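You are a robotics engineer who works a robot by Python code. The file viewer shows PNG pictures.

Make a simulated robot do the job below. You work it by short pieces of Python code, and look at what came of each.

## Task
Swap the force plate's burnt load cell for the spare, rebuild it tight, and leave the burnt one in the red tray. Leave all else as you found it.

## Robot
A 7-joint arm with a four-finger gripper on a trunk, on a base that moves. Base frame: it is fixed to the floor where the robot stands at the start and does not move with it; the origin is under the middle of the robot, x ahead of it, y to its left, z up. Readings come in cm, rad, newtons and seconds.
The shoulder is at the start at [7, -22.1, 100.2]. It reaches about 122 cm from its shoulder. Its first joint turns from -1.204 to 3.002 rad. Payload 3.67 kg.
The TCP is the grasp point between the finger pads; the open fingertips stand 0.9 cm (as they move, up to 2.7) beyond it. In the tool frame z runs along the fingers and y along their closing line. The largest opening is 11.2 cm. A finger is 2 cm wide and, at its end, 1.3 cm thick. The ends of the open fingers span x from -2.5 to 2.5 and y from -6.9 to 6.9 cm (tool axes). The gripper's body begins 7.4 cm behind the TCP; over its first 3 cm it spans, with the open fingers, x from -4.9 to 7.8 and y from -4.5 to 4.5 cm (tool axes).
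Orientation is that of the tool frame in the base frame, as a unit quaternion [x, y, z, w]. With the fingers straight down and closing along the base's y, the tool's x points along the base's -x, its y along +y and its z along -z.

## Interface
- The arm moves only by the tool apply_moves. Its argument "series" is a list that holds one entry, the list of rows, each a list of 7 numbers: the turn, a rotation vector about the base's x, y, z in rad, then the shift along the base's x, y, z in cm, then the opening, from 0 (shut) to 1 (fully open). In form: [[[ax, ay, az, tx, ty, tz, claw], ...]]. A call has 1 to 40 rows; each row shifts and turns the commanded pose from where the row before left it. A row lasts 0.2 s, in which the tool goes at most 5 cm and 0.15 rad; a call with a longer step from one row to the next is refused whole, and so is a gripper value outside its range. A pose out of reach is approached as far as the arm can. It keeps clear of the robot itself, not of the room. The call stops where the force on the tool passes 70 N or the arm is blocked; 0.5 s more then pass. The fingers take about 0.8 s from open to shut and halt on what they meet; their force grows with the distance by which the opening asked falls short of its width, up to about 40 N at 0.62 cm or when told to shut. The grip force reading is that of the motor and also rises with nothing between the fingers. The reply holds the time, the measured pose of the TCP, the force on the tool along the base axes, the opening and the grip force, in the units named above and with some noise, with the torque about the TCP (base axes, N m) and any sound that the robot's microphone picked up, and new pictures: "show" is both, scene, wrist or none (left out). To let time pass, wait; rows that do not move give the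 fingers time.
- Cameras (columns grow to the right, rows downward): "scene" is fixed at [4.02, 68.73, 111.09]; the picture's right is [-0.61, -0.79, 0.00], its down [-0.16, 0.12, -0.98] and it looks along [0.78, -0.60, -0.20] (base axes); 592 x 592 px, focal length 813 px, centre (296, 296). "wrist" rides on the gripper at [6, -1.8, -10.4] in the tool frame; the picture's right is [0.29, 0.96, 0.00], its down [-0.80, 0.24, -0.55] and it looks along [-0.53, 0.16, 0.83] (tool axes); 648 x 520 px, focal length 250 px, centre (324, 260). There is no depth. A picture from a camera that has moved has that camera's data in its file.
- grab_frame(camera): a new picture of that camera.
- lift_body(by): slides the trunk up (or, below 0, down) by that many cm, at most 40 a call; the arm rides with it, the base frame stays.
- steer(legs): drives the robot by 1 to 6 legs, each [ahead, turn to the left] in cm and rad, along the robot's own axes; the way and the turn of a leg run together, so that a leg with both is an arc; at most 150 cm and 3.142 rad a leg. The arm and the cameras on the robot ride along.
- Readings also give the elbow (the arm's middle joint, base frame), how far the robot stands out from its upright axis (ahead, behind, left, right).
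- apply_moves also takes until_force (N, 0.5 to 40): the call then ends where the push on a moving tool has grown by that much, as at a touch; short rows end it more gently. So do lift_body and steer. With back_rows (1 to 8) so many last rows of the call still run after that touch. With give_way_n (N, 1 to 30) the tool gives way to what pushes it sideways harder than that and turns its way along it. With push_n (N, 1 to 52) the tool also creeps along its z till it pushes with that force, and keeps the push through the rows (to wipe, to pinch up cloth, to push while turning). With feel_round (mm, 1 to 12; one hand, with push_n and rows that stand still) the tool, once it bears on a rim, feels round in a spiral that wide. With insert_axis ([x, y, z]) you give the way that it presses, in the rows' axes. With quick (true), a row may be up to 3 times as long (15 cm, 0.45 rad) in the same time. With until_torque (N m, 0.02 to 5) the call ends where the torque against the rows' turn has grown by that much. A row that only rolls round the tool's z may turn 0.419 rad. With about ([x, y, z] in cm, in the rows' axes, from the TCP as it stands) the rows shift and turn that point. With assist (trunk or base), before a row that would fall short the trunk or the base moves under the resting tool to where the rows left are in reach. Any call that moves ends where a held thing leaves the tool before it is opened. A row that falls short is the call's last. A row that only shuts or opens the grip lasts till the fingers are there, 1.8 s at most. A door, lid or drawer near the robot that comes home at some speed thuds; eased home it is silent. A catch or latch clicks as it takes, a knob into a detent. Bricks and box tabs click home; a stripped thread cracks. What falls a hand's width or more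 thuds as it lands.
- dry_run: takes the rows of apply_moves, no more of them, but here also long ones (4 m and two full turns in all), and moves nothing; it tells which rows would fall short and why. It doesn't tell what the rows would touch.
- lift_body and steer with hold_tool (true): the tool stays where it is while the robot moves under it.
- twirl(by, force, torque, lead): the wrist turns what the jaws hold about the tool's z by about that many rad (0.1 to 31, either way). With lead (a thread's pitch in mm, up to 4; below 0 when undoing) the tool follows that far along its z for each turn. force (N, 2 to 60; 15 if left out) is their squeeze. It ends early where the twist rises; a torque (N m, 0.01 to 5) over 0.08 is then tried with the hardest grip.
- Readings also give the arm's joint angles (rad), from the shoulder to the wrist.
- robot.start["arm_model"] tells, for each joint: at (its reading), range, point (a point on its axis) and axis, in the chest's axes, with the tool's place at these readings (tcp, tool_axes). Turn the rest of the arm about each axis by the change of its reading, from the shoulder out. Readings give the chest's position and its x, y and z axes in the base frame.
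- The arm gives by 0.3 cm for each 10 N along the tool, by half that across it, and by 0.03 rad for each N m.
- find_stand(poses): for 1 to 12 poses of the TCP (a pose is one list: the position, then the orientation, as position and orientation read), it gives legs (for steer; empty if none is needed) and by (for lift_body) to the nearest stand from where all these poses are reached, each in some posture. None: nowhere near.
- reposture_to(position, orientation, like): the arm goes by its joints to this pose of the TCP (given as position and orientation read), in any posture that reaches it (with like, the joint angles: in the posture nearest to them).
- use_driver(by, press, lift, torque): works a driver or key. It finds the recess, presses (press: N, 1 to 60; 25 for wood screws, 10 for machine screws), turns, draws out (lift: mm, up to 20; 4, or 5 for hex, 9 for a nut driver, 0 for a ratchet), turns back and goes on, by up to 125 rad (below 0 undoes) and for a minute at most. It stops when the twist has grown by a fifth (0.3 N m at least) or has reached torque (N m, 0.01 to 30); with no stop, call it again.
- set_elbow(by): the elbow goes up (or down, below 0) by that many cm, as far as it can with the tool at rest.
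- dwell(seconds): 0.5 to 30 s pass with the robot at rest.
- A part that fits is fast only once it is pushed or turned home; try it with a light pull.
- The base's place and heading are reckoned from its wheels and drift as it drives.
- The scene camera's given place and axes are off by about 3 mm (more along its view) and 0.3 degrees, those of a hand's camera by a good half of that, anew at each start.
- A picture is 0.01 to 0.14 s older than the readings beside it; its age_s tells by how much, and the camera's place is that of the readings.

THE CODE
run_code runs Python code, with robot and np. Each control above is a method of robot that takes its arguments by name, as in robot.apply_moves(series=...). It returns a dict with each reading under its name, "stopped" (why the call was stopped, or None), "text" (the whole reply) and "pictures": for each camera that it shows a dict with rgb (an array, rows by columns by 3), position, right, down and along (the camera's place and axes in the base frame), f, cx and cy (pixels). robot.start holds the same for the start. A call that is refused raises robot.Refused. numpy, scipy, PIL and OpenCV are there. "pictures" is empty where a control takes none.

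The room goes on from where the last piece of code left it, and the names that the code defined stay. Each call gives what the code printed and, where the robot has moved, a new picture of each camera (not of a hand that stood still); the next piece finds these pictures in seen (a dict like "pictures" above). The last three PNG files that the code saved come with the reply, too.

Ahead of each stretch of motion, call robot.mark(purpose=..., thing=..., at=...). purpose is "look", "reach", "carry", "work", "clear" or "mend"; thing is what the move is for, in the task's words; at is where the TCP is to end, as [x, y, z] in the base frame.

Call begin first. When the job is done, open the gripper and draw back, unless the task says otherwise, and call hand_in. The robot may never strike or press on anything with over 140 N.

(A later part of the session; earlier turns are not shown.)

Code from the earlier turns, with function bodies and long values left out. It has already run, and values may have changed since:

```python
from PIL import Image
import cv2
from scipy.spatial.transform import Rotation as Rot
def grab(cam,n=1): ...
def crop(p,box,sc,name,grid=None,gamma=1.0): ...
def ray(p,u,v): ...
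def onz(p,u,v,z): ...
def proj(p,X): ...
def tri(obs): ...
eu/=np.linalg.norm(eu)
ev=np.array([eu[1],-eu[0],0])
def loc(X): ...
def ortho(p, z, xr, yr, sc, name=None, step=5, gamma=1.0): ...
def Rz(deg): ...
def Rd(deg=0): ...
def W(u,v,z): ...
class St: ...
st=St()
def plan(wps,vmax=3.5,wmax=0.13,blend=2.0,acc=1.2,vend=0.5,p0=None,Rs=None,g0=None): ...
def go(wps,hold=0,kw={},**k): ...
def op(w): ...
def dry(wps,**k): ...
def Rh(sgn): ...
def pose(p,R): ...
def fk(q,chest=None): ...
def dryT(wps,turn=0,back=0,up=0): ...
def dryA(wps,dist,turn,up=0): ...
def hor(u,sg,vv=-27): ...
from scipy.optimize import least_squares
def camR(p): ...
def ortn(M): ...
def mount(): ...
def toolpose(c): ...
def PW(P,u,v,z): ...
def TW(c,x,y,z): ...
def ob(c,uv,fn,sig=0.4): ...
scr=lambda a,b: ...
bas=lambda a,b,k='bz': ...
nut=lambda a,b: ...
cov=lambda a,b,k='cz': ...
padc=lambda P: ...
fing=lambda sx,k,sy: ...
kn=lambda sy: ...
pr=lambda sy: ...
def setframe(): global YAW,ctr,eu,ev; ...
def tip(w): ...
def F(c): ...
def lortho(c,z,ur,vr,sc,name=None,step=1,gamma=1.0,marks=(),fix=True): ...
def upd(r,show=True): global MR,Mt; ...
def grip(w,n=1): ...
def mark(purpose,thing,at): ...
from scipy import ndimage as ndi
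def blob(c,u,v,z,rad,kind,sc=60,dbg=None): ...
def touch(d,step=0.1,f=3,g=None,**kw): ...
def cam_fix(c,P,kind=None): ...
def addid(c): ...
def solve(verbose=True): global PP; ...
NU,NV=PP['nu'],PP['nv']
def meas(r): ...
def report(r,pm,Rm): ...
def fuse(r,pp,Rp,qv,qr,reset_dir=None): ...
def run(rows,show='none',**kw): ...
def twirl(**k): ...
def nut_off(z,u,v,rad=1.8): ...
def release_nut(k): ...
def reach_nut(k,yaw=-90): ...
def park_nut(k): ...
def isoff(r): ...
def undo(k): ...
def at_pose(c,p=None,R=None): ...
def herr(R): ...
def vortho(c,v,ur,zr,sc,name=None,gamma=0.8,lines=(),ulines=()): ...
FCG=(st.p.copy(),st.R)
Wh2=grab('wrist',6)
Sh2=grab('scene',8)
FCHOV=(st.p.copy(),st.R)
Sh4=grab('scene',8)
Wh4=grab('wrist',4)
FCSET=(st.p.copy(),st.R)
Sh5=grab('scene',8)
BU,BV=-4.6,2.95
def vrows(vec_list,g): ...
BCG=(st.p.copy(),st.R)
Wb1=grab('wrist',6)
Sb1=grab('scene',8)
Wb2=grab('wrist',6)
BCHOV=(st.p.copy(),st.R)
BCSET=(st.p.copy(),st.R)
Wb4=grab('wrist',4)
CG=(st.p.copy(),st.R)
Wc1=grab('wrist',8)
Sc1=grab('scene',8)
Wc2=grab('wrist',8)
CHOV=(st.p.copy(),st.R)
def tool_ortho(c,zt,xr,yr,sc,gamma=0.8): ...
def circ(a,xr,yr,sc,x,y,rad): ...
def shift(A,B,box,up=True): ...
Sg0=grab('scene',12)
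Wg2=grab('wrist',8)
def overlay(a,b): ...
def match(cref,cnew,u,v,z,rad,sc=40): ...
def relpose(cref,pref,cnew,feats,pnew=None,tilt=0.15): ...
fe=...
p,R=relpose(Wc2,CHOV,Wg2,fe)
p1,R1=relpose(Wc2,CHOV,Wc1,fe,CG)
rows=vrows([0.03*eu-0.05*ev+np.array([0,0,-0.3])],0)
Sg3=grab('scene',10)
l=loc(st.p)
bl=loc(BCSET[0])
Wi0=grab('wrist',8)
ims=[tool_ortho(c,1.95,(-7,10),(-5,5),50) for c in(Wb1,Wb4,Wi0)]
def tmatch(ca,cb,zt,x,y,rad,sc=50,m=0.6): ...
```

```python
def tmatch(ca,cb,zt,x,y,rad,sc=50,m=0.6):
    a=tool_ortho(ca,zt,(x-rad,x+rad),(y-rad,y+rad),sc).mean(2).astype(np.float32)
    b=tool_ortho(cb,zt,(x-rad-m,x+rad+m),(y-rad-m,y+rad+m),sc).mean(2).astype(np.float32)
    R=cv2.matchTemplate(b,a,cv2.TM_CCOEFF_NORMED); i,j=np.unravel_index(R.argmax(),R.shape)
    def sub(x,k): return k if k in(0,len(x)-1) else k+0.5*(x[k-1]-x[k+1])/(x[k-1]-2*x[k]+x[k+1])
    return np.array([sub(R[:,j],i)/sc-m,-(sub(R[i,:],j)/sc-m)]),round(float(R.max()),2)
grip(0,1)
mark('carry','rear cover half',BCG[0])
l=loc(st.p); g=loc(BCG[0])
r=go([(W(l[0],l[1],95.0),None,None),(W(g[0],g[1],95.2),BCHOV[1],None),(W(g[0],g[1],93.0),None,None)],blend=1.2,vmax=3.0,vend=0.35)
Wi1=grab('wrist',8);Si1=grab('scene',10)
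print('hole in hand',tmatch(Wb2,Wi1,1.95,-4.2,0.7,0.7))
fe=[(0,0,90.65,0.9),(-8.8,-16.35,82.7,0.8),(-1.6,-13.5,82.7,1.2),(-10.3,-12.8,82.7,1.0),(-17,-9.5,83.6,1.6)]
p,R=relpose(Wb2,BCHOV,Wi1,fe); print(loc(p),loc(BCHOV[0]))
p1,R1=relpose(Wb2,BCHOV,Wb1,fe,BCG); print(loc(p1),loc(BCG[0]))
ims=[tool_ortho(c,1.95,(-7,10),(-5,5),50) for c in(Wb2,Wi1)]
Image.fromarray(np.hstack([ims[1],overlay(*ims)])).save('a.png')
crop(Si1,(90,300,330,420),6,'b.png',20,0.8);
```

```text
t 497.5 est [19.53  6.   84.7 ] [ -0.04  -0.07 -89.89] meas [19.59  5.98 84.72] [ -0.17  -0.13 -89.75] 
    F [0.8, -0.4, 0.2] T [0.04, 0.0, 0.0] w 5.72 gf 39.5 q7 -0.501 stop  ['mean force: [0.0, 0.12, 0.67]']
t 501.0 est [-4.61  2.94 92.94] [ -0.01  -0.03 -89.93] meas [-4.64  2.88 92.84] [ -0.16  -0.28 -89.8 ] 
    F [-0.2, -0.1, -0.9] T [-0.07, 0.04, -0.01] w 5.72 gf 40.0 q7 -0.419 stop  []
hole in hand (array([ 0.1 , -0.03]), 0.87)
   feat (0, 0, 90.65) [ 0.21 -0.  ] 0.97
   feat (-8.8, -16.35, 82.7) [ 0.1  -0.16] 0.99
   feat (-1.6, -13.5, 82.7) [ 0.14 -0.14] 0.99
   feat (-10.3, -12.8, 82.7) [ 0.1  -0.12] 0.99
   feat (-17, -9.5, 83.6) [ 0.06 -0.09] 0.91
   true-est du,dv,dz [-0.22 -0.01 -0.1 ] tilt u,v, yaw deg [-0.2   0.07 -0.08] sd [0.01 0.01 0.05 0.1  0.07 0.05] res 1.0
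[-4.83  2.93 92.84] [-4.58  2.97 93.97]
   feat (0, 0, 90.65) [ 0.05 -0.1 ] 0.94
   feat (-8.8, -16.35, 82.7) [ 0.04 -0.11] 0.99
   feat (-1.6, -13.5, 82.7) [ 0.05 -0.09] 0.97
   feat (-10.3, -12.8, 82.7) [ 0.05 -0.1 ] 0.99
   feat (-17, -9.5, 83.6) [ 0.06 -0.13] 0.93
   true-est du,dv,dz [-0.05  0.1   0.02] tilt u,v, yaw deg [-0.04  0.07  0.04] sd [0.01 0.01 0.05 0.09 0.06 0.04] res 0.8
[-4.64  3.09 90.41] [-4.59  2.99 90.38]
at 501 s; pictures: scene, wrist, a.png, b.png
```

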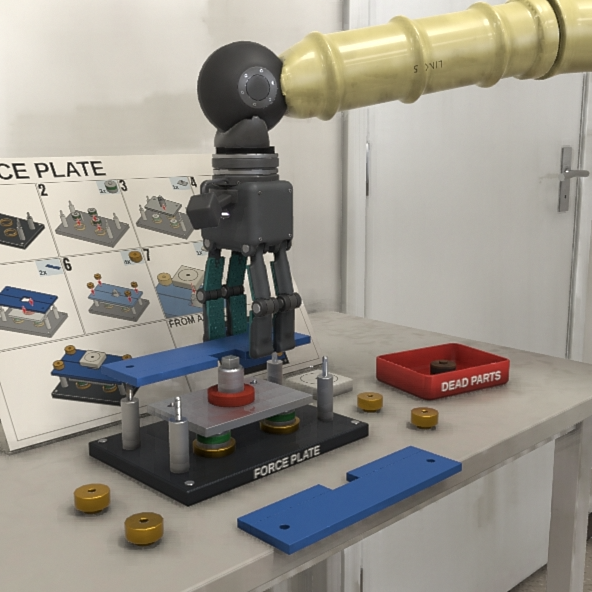

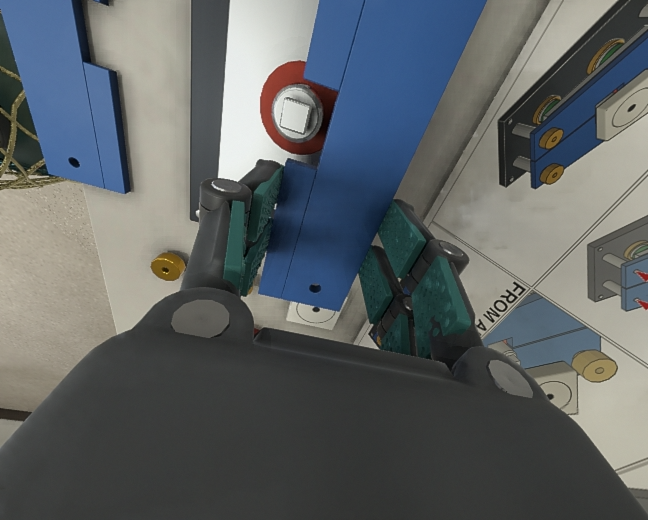

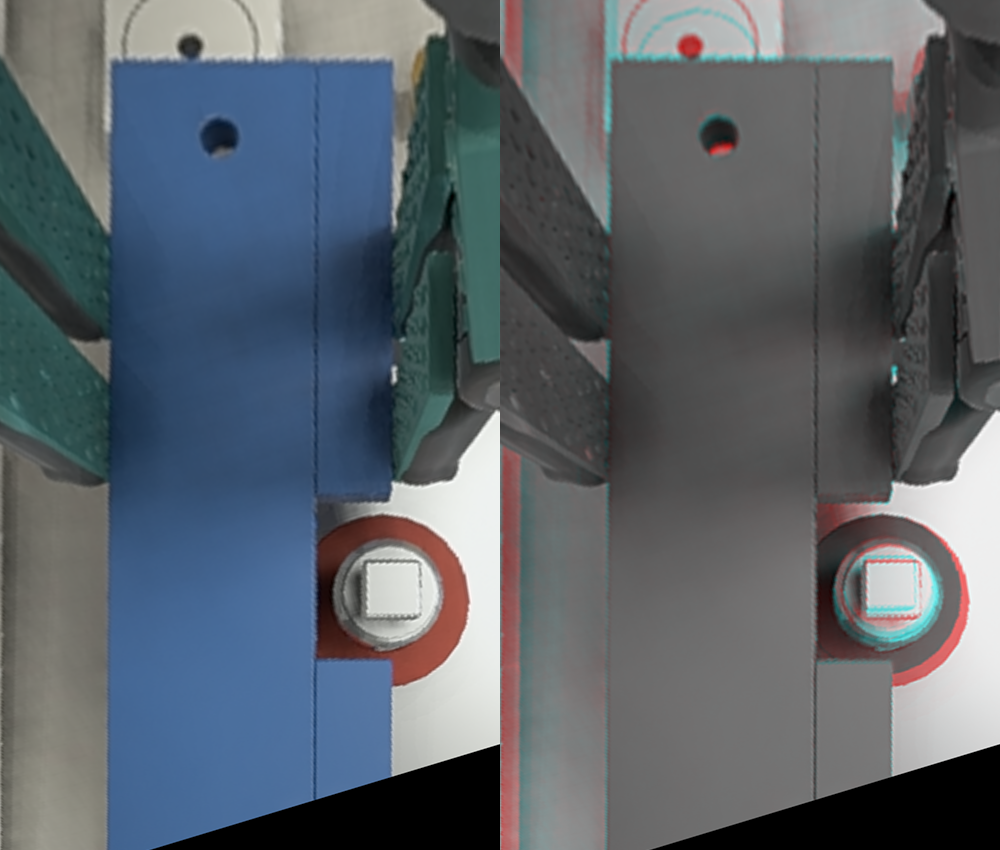

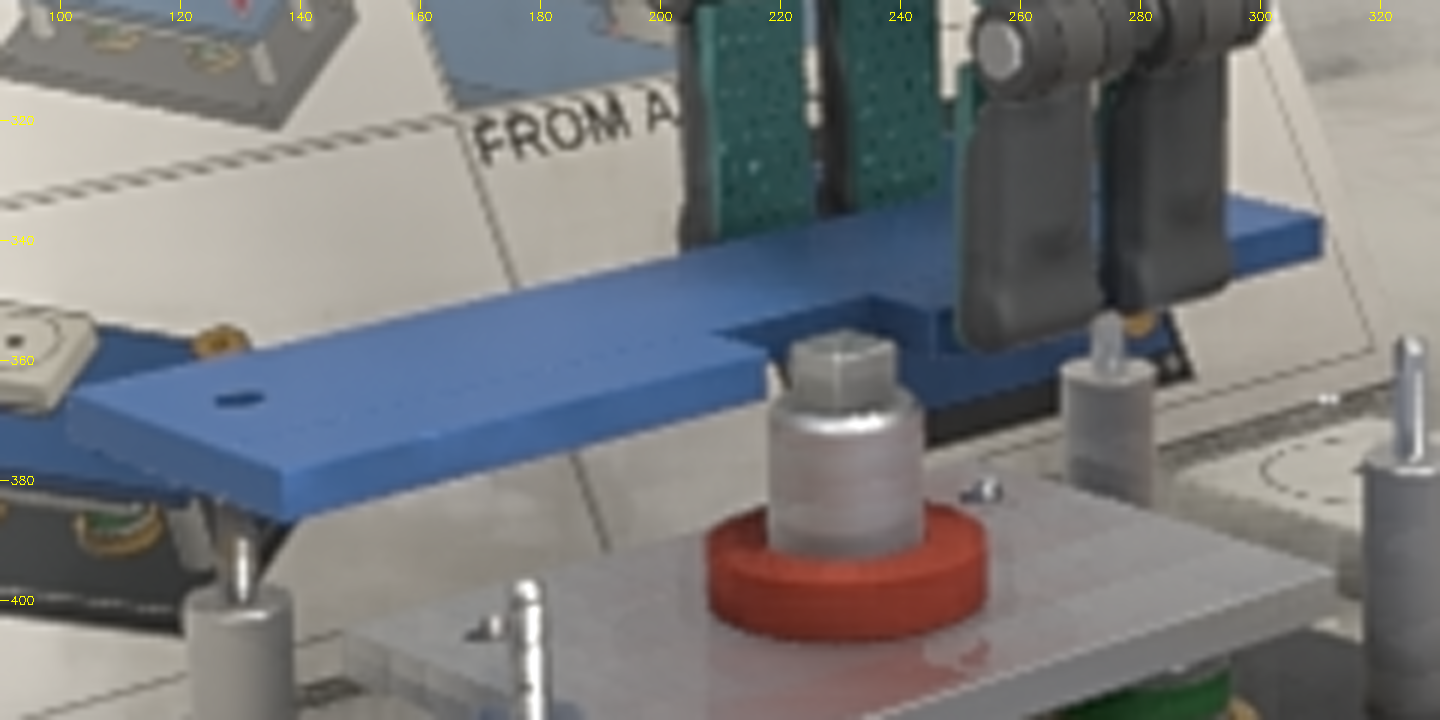

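```python
rows=vrows([0.12*eu+0.08*ev+np.array([0,0,-0.1])],0)
run(rows+vrows([[0,0,-0.12]]*6+[[0,0,-0.18]]*13,0),until_force=4)
Wi2=grab('wrist',8);Si2=grab('scene',10)
print('hand vs first grasp px',shift(Sb1,Si2,(195,220,300,350)))
Image.fromarray(np.vstack([crop(c,(90,335,330,425),6,None,20,0.8) for c in(Sb1,Si2)])).save('a.png')
```

```text
t 505.1 est [-4.62  3.   90.51] [ -0.02  -0.05 -89.93] meas [-4.62  3.   90.51] [ -0.12  -0.27 -89.84] 
    F [-1.5, 0.6, -1.1] T [-0.07, 0.02, 0.01] w 5.72 gf 39.6 q7 -0.414 stop stopped in row 18: the force on the tool changed by as much as was asked; the commanded po []
hand vs first grasp px (array([ 0.54, -1.48]), 0.988)
at 505 s; pictures: scene, wrist, a.png
```

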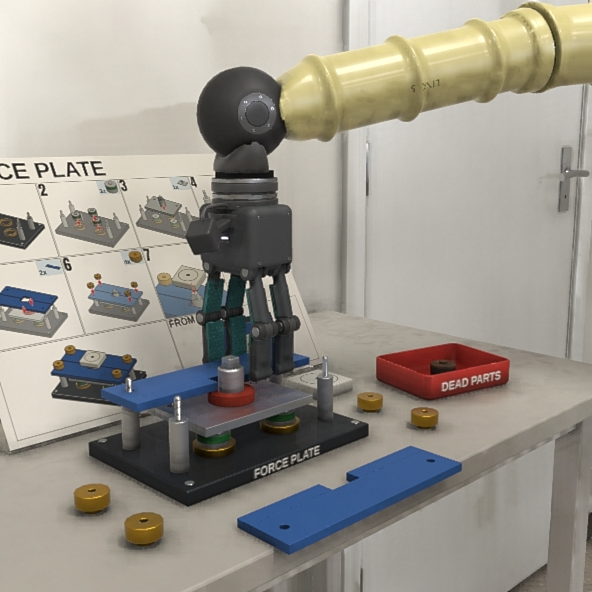

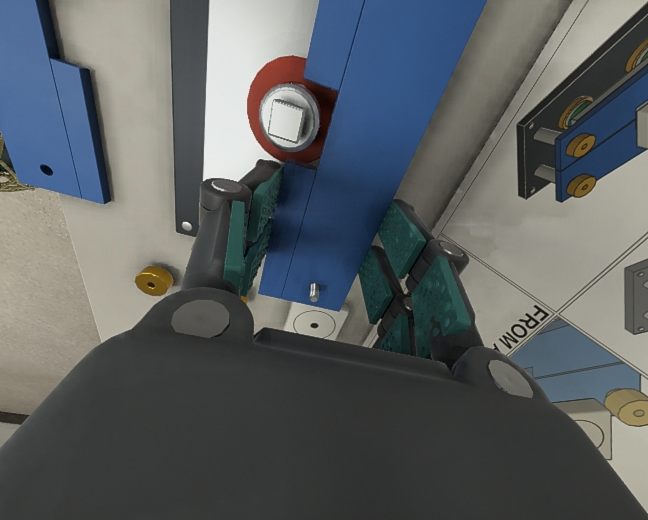

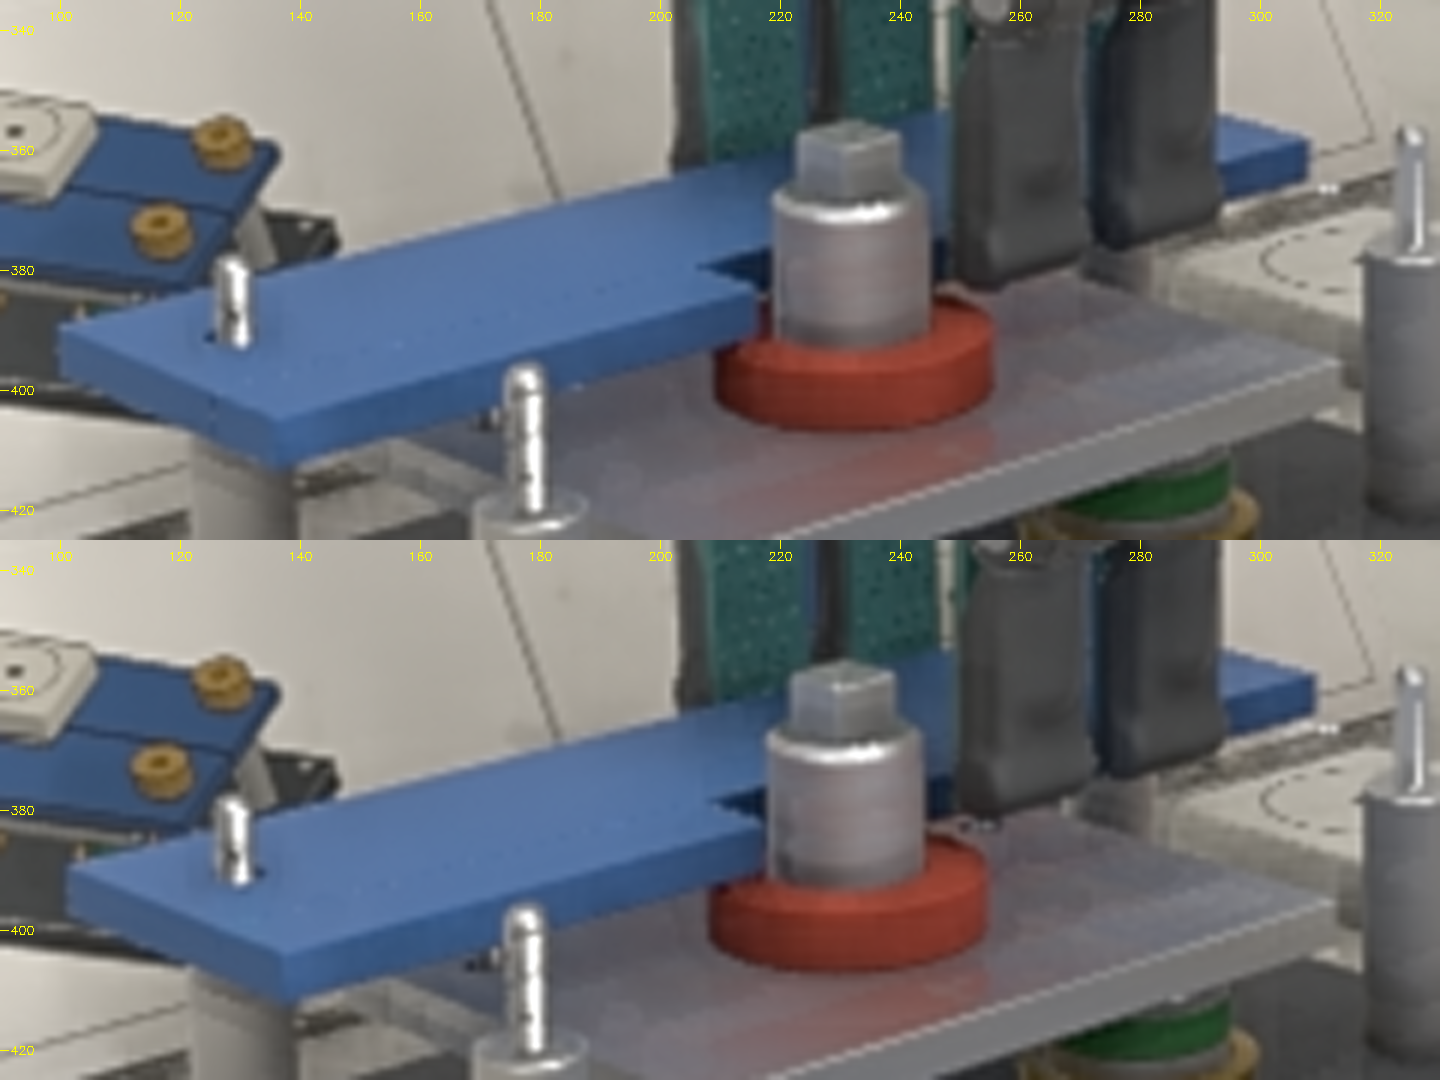

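```python
mark('clear','rear cover half',st.p+[0,0,4])
grip(6.7)
mark('reach','front cover half',FCSET[0])
l=loc(st.p)
wps=[(W(l[0],l[1],96),None,None),(W(BU,0,98),None,op(6)),(W(-1,-18,93),Rot.from_rotvec(0.25*(Rd(-90)*Rh(1).inv()).as_rotvec())*Rh(1),op(3)),(W(0,-22.7,87),Rh(1),op(2.0)),(W(0,-22.7,82.37),None,None)]
rows=plan(wps,wmax=0.145,blend=2.5,vend=0.35); t=robot.dry_run(series=[rows[:40]])['text'];print(len(rows),t)
if t.startswith('every'):
    r=run(rows); print(r['joint angles'],r['elbow'],herr(st.R),herr(st.Rm))
    Wj0=grab('wrist',8);Sj0=grab('scene',10)
    a=vortho(at_pose(Wj0),-18.6,(-12,12),(79.5,85.5),62,lines=(82,82.7),ulines=(-10.37,10.37))
    b=vortho(at_pose(Wh4,*FCSET),-18.6,(-12,12),(79.5,85.5),62,lines=(82,82.7),ulines=(-10.37,10.37))
    Image.fromarray(np.vstack([a,b])).save('a.png')
    print('cover moved px',shift(Sh5,Sj0,(232,505,310,560)))
    Image.fromarray(np.vstack([crop(c,(330,450,520,590),5,None,20,0.8) for c in(Sh5,Sj0)])).save('b.png')
```

```text
t 505.8 est [-4.6   2.98 90.5 ] [ -0.03  -0.07 -89.92] meas [-4.58  2.96 90.49] [ -0.12  -0.26 -89.84] 
    F [0.0, 0.3, 0.5] T [0.02, -0.03, -0.02] w 6.61 gf 0.0 q7 -0.412 stop  ['mean force: [0.04, 0.07, -0.01]']
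18 every row is in reach
t 509.9 est [  0.06 -22.79  82.4 ] [ 69.29 -69.27 -69.19] meas [  0.12 -22.86  82.43] [ 69.31 -69.2  -68.84] 
    F [-0.5, 0.3, 0.0] T [-0.02, 0.06, 0.0] w 2.0 gf 0.0 q7 1.328 stop  []
[2.176, -0.262, 0.691, 2.257, 0.871, 1.927, 1.328] [36.86, 12.07, 126.23] [-0.05 -0.01  0.07] [-0.23 -0.07  0.32]
cover moved px (array([-0.01, -0.  ]), 1.0)
at 510 s; pictures: scene, wrist, a.png, b.png
```

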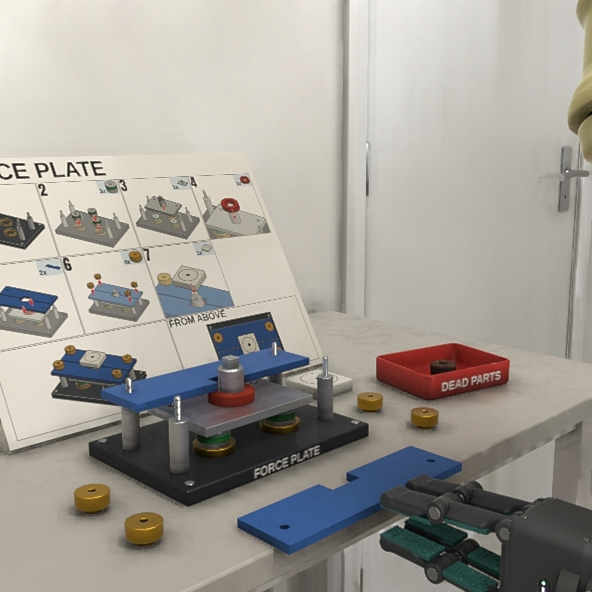

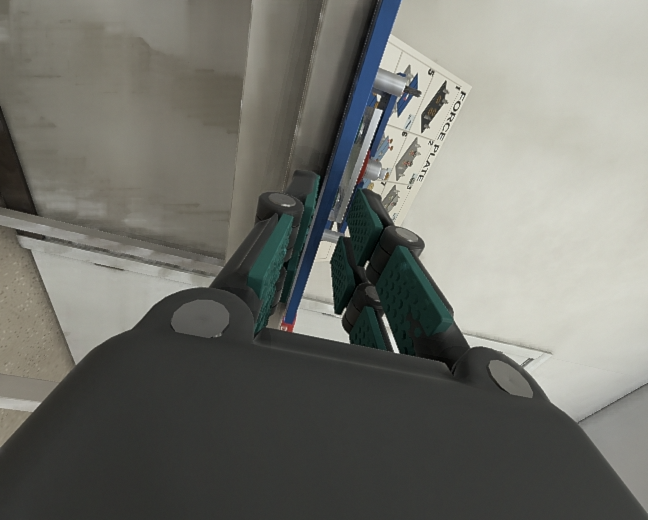

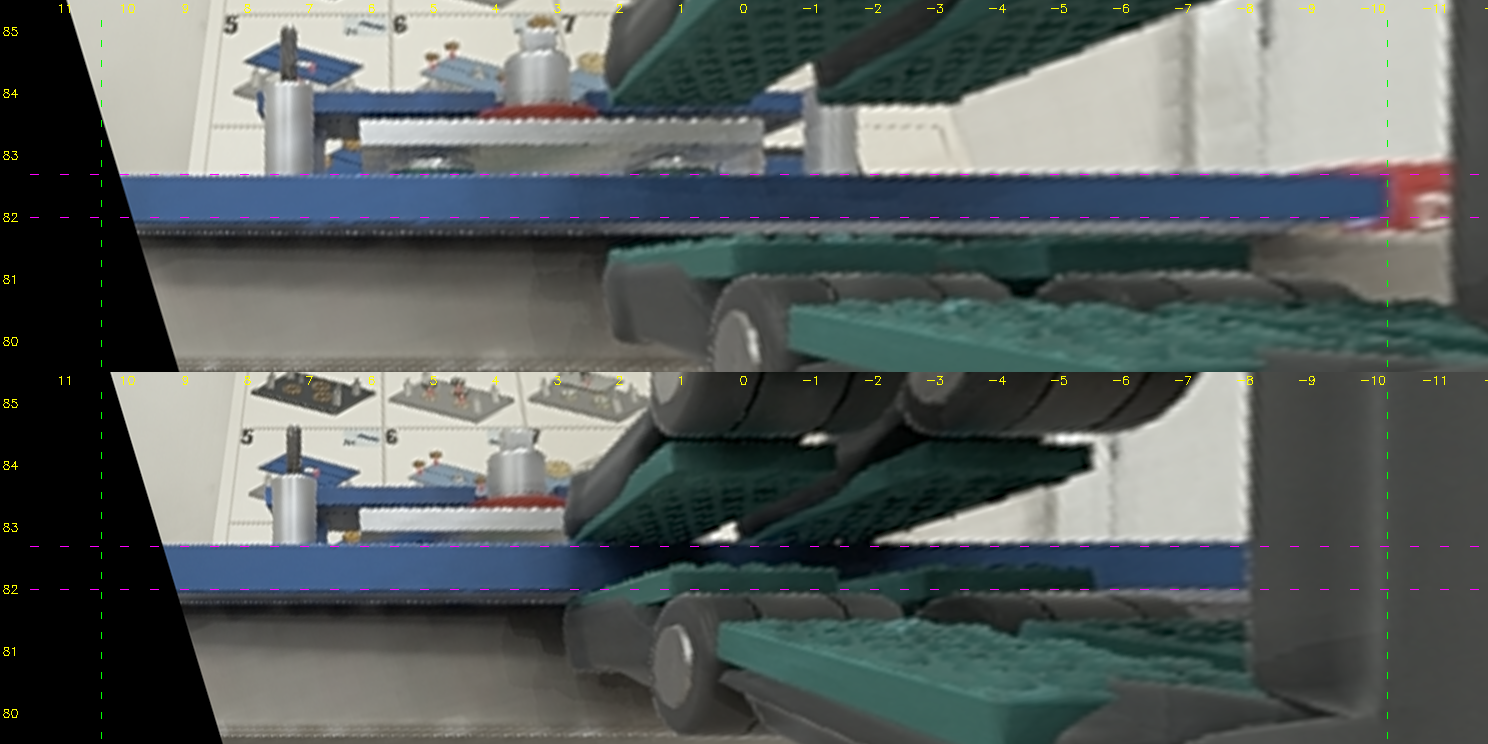

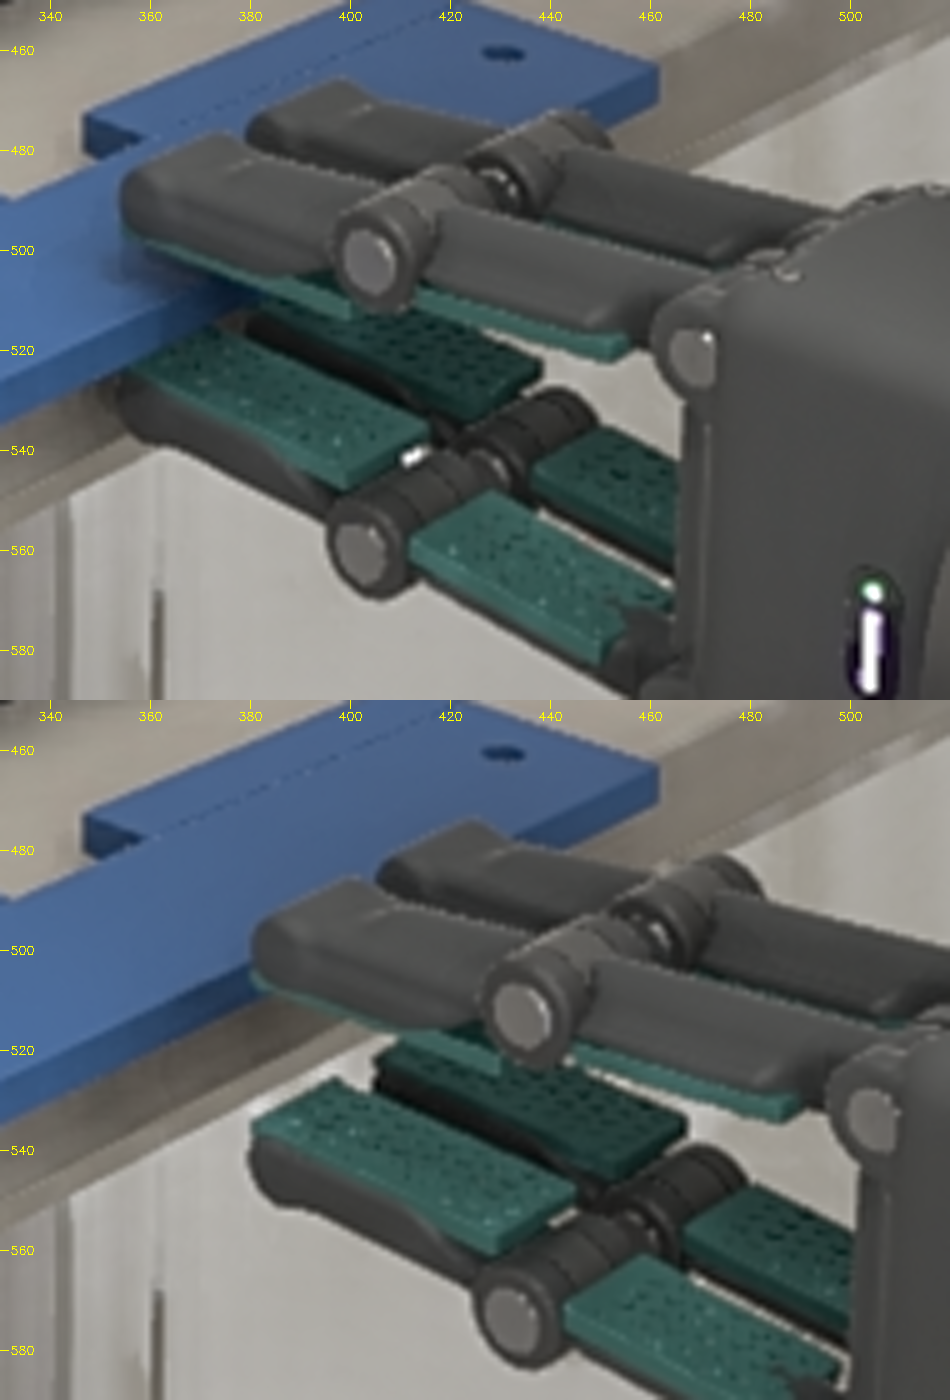

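```python
r=go([(W(0.0,-20.0,82.38),Rh(1),None)],vmax=1.3,vend=0.3)
Wj1=grab('wrist',8);Sj1=grab('scene',10)
print('hand px',shift(Sh5,Sj1,(395,490,470,570)),shift(Sh5,Sj1,(465,495,585,590)))
def wmatch(ca,cb,box,m=6):
    x0,y0,x1,y1=box; return shift(ca,cb,box)
for nm,box in dict(post=(385,55,440,105),board=(420,60,470,140),tableleg=(20,205,200,265),center=(365,155,400,190)).items(): print(nm,shift(Wh4,Wj1,box))
Image.fromarray(overlay(crop(Wh4,(270,0,490,340),4,None),crop(Wj1,(270,0,490,340),4,None))).save('a.png')
```

```text
t 511.2 est [ -0.02 -20.    82.39] [ 69.3  -69.25 -69.21] meas [ -0.05 -19.99  82.4 ] [ 69.36 -69.12 -68.85] 
    F [-0.4, -0.3, 0.1] T [-0.02, 0.01, 0.0] w 2.0 gf 0.1 q7 1.307 stop  []
hand px (array([ 0.49, -0.01]), 0.958) (array([ 1.31, -0.53]), 0.974)
post (array([-0.62,  2.35]), 0.975)
board (array([-1.19,  2.78]), 0.981)
tableleg (array([-2.39,  1.09]), 0.966)
center (array([-0.33,  0.82]), 0.962)
at 511 s; pictures: scene, wrist, a.png
```

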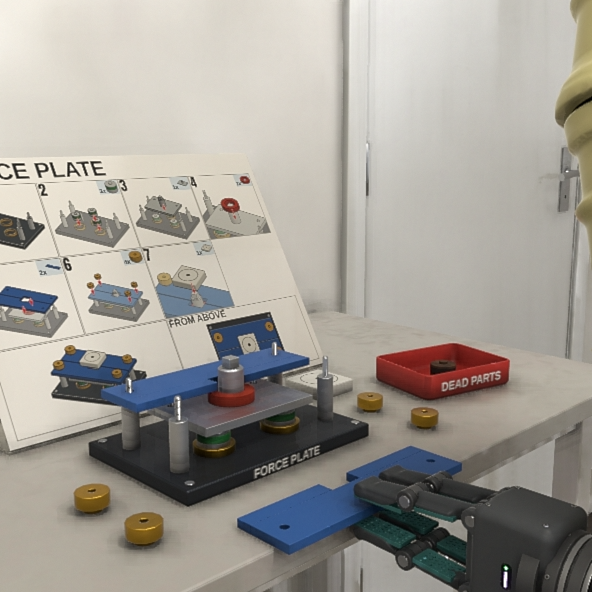

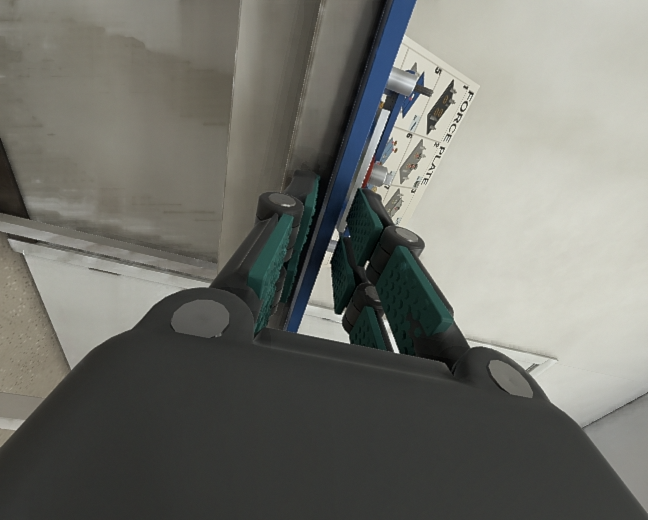

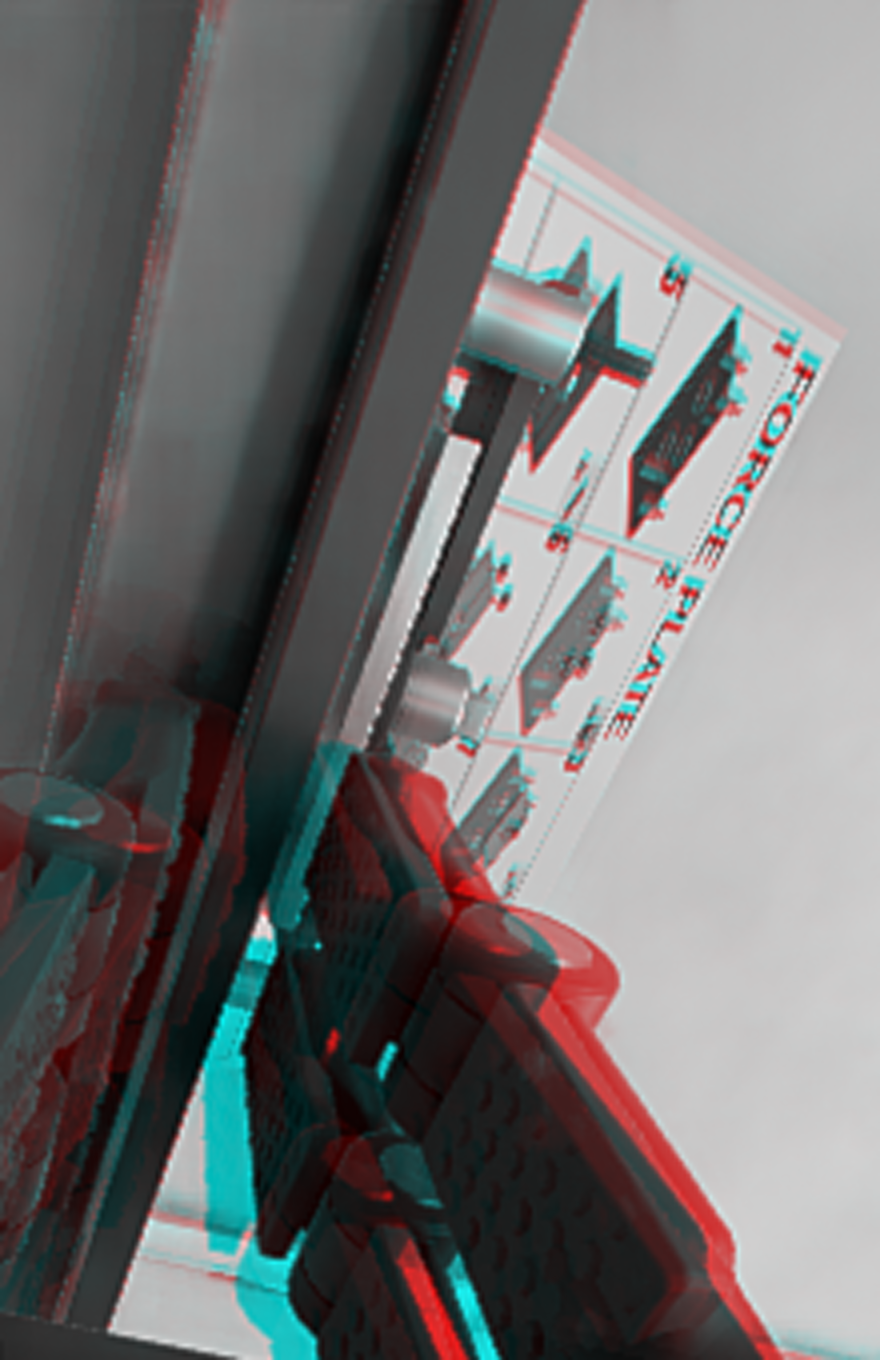

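```python
run([[0,0,float(np.radians(-0.45)),0,0,0,op(1.3)]])
grip(0,1)
Wj2=grab('wrist',8);Sj2=grab('scene',10)
print('hand px',shift(Sh4,Sj2,(395,490,470,570)),shift(Sh4,Sj2,(465,495,585,590)),'cover',shift(Sh4,Sj2,(232,505,310,560)))
for nm,box in dict(post=(385,55,440,105),board=(420,60,470,140),tableleg=(20,205,200,265)).items(): print(nm,shift(Wh4,Wj2,box))
mark('carry','front cover half',FCG[0])
l=loc(st.p)
r=go([(W(l[0],l[1],92.0),None,None),(W(0,-7.2,92.0),FCHOV[1],None),(W(0,-7.2,91.15),None,None)],vmax=2.8,blend=3.5,vend=0.3)
Wj3=grab('wrist',8);Sj3=grab('scene',10)
print('left end',shift(Sh2,Sj3,(135,355,200,392)),'left hole',shift(Sh2,Sj3,(166,369,186,381)),'right hole',shift(Sh2,Sj3,(316,333,333,342)),'right end',shift(Sh2,Sj3,(285,325,345,343)),'hand',shift(Sh2,Sj3,(270,350,400,440)))
for nm,box in dict(stud=(300,0,360,30),board=(400,40,470,140),text=(100,80,160,280),seat=(185,200,215,265)).items(): print(nm,shift(Wh2,Wj3,box))
Image.fromarray(overlay(crop(Sh2,(110,310,370,430),5.5,None),crop(Sj3,(110,310,370,430),5.5,None))).save('a.png')
Image.fromarray(overlay(crop(Wh2,(80,0,490,340),3.5,None),crop(Wj3,(80,0,490,340),3.5,None))).save('b.png')
```

```text
t 511.9 est [ -0.02 -19.98  82.4 ] [ 69.09 -69.57 -69.5 ] meas [ -0.02 -19.94  82.43] [ 69.1  -69.49 -69.28] 
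    F [0.4, -0.2, 0.3] T [0.0, 0.0, 0.0] w 1.24 gf 0.0 q7 1.306 stop  []
t 512.5 est [ -0.02 -19.97  82.41] [ 69.1  -69.55 -69.47] meas [ -0.03 -19.93  82.43] [ 69.19 -69.4  -69.31] 
    F [0.5, 0.0, -0.1] T [0.03, 0.02, 0.02] w 0.79 gf 39.8 q7 1.307 stop  ['mean force: [-0.05, -0.16, 0.43]']
hand px (array([ 1.2 , -0.49]), 0.973) (array([ 1.41, -0.78]), 0.974) cover (array([0.21, 0.25]), 0.984)
post (array([ 0.42, -0.21]), 0.976)
board (array([0.24, 0.21]), 0.982)
tableleg (array([-0.1 , -0.44]), 0.95)
t 515.2 est [ 0.   -7.17 91.2 ] [ 69.41 -69.26 -69.28] meas [ 0.   -7.08 91.33] [ 69.34 -69.48 -69.54] 
    F [0.0, -0.8, -0.9] T [0.04, 0.03, 0.04] w 0.79 gf 40.0 q7 1.108 stop  []
left end (array([-0.25, -0.89]), 0.988) left hole (array([-1.34, -1.27]), 0.893) right hole (array([ 0.03, -0.86]), 0.957) right end (array([ 0.25, -0.21]), 0.949) hand (array([-0.78, -1.21]), 0.952)
stud (array([-2.14, -3.06]), 0.986)
board (array([-0.07, -2.19]), 0.993)
text (array([-3.76, -1.  ]), 0.967)
seat (array([-2.19, -0.96]), 0.987)
at 515 s; pictures: scene, wrist, a.png, b.png
```

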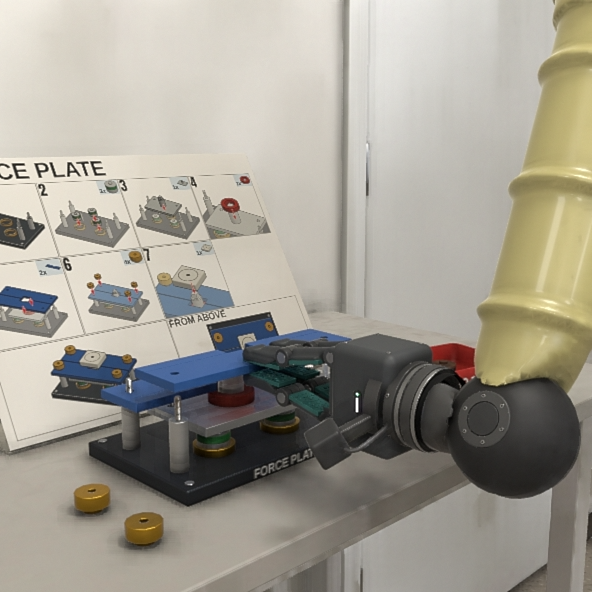

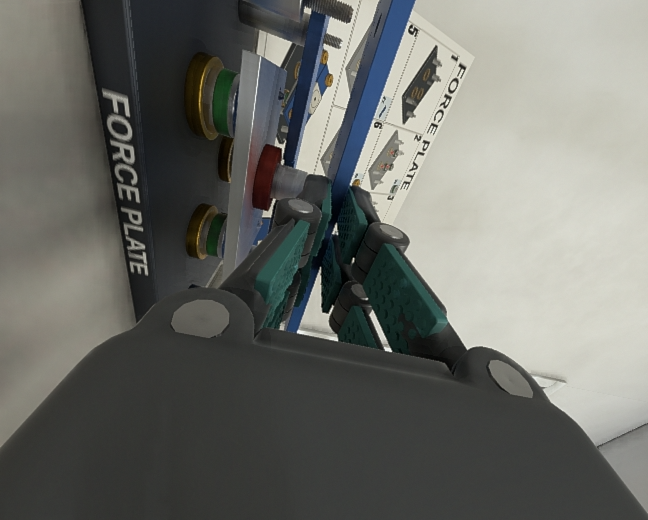

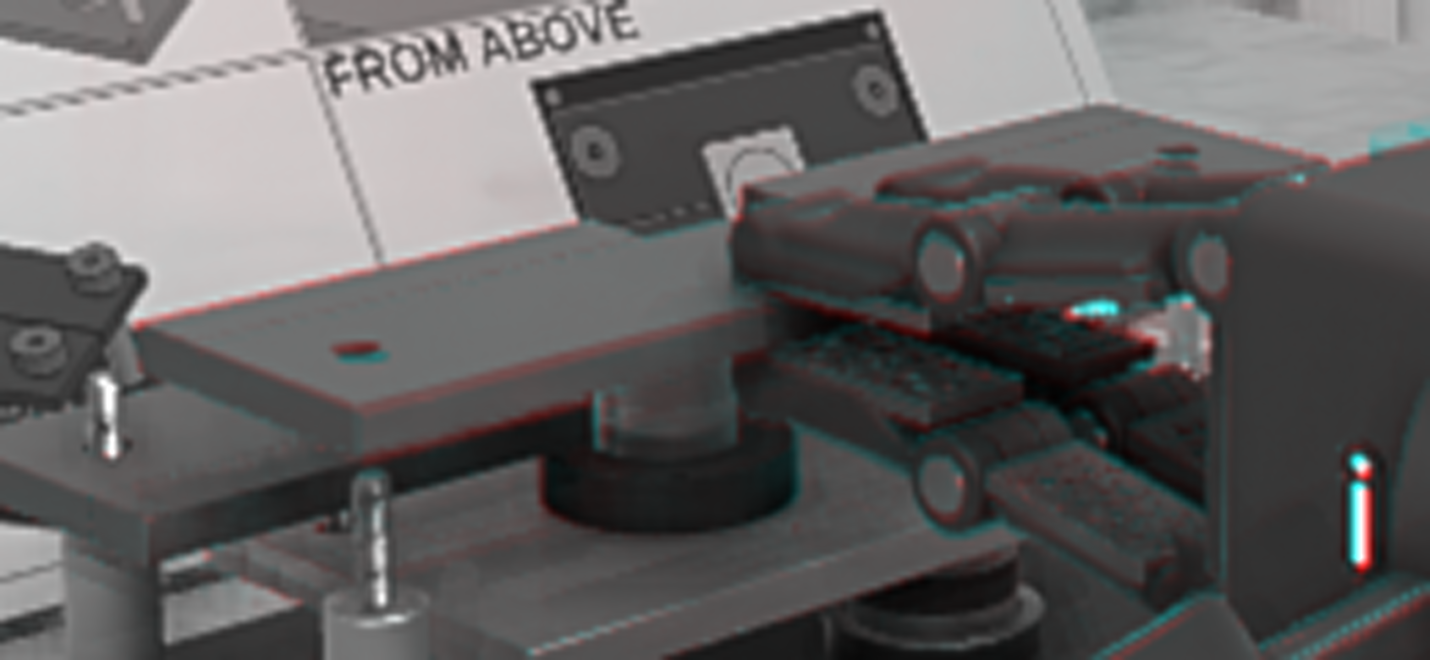

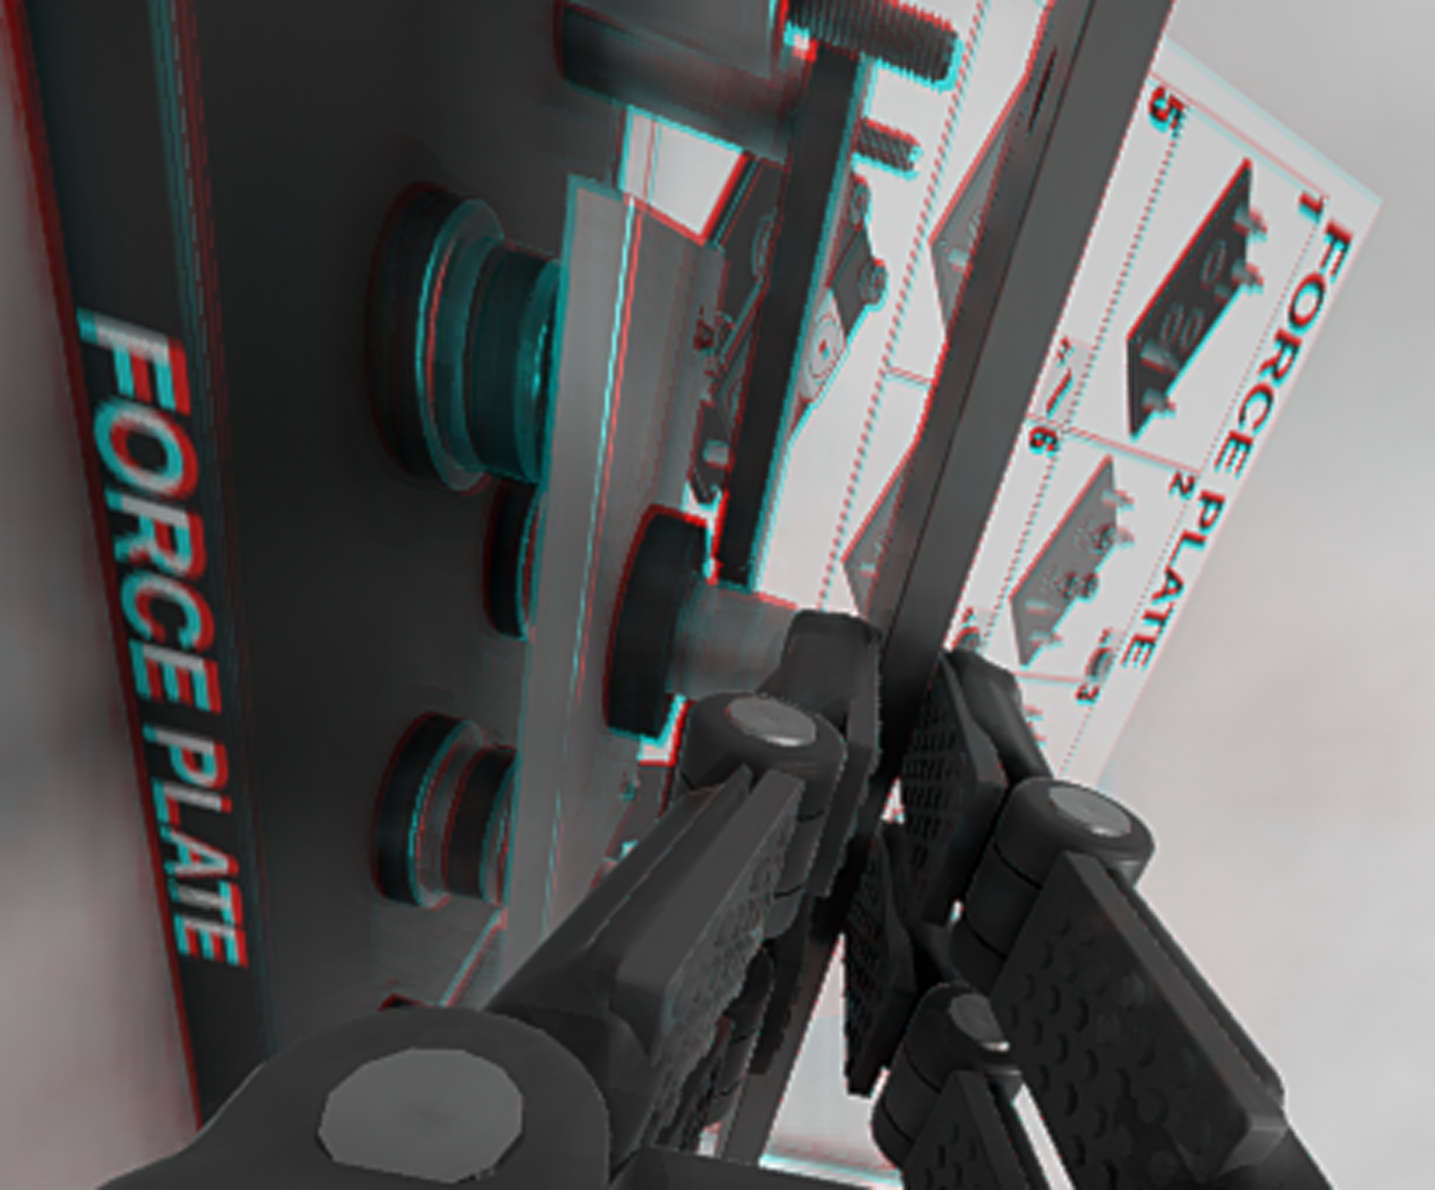

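```python
def dark_centroid(c,x,y,rx,ry):
    a=crop(c,(int(x-rx),int(y-ry),int(x+rx)+1,int(y+ry)+1),8,None).astype(float)[...,2]
    w=np.clip(np.median(a)-12-a,0,None); r_,c_=ndi.center_of_mass(w); return np.array([int(x-rx)+(c_+.5)/8,int(y-ry)+(r_+.5)/8])
Sf=F(Sj3)
for nm,c in(('out',Sh2),('now',Sj3)):
    hl=dark_centroid(c,175.5,374,7,3);hr=dark_centroid(c,324.3,337.6,6,2)
    for h,u in((hl,NU),(hr,-NU)):
        zs=np.linspace(90.5,92.5,201); P=np.array([proj(Sf,W(u,-NV,z)) for z in zs]); i=np.argmin(abs(P[:,1]-h[1])); print(nm,h,'axis at z',round(zs[i],2),P[i],'dx',round(h[0]-P[i,0],2))
print('model stud',proj(Sf,W(NU,-NV,89.3)),proj(Sf,W(-NU,-NV,89.3)))
Image.fromarray(np.hstack([crop(Sg0,(167,390,188,425),25,None,2),crop(Sg0,(315,348,336,383),25,None,2)])).save('a.png')
# pose change of the wrist camera between the way out and now
feats=[(W(8.8,-3.6,89.0),(300,0,360,30)),(W(1,-7.45,82.6),(100,80,160,280)),(W(-4,-3.5,83.6),(185,200,215,265)),(W(4,-3.5,83.6),(183,50,208,140)),(W(8.8,3.6,89.2),(326,32,346,55))]
A=F(at_pose(Wh2,*FCHOV))
o_,d_=ray(A,435,90); nb=np.array([*(-ev[:2]*np.cos(0.34)),np.sin(0.34)]); Xb=o_+d_*((W(0,12.9,82)-o_)@nb)/(d_@nb); feats.append((Xb,(400,40,470,140)))
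o_,d_=ray(A,392,160); feats.append((o_+d_*((W(0,12.9,82)-o_)@nb)/(d_@nb),(372,130,420,190)))
obs=[]
for X,box in feats:
    uv=np.array([(box[0]+box[2])/2,(box[1]+box[3])/2]); o_,d_=ray(A,*uv); X=o_+d_*((X-o_)@d_); sft,q=shift(Wh2,Wj3,box); obs.append((X,uv+sft)); print(loc(X),sft,q)
def res(x):
    c=F(at_pose(Wj3,FCHOV[0]+x[0]*eu+x[1]*ev+[0,0,x[2]],Rot.from_rotvec(np.radians(x[3]*eu+x[4]*ev+np.array([0,0,x[5]])))*FCHOV[1]))
    return np.r_[np.concatenate([(proj(c,X)-uv)/0.3 for X,uv in obs]),x[:3]/0.3,x[3:]/0.6]
o=least_squares(res,np.zeros(6));print('now - out: du dv dz',o.x[:3],'about u,v,z',o.x[3:],np.sqrt(np.diag(np.linalg.inv(o.jac.T@o.jac))),np.abs(o.fun[:-6]).max())
Image.fromarray(np.hstack([crop(c,(335,0,395,50),12,None,10,0.6) for c in(Wh2,Wj3)])).save('b.png')
```

```text
out [176.1  374.91] axis at z 91.53 [176.95 374.94] dx -0.85
out [324.15 338.44] axis at z 91.46 [325.02 338.4 ] dx -0.87
now [174.96 373.44] axis at z 91.66 [176.9  373.41] dx -1.94
now [323.63 338.49] axis at z 91.45 [325.02 338.5 ] dx -1.39
model stud [177.77 400.99] [324.91 359.96]
[ 8.6  -3.57 88.73] [-2.14 -3.06] 0.986
[ 0.9 -7.5 82.6] [-3.76 -1.  ] 0.967
[-3.57 -3.17 83.73] [-2.19 -0.96] 0.987
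[ 4.15 -3.54 83.47] [-2.89 -2.54] 0.893
[ 8.79  3.6  89.24] [-1.39 -2.59] 0.975
[ 10.36  20.14 102.45] [-0.07 -2.19] 0.993
[  1.47  19.38 101.2 ] [-0.31 -1.59] 0.976
now - out: du dv dz [-0.02  0.03  0.11] about u,v,z [-0.11 -0.07 -0.36] [0.01 0.02 0.01 0.06 0.07 0.07] 1.3472856035288792
at 515 s; pictures: a.png, b.png
```

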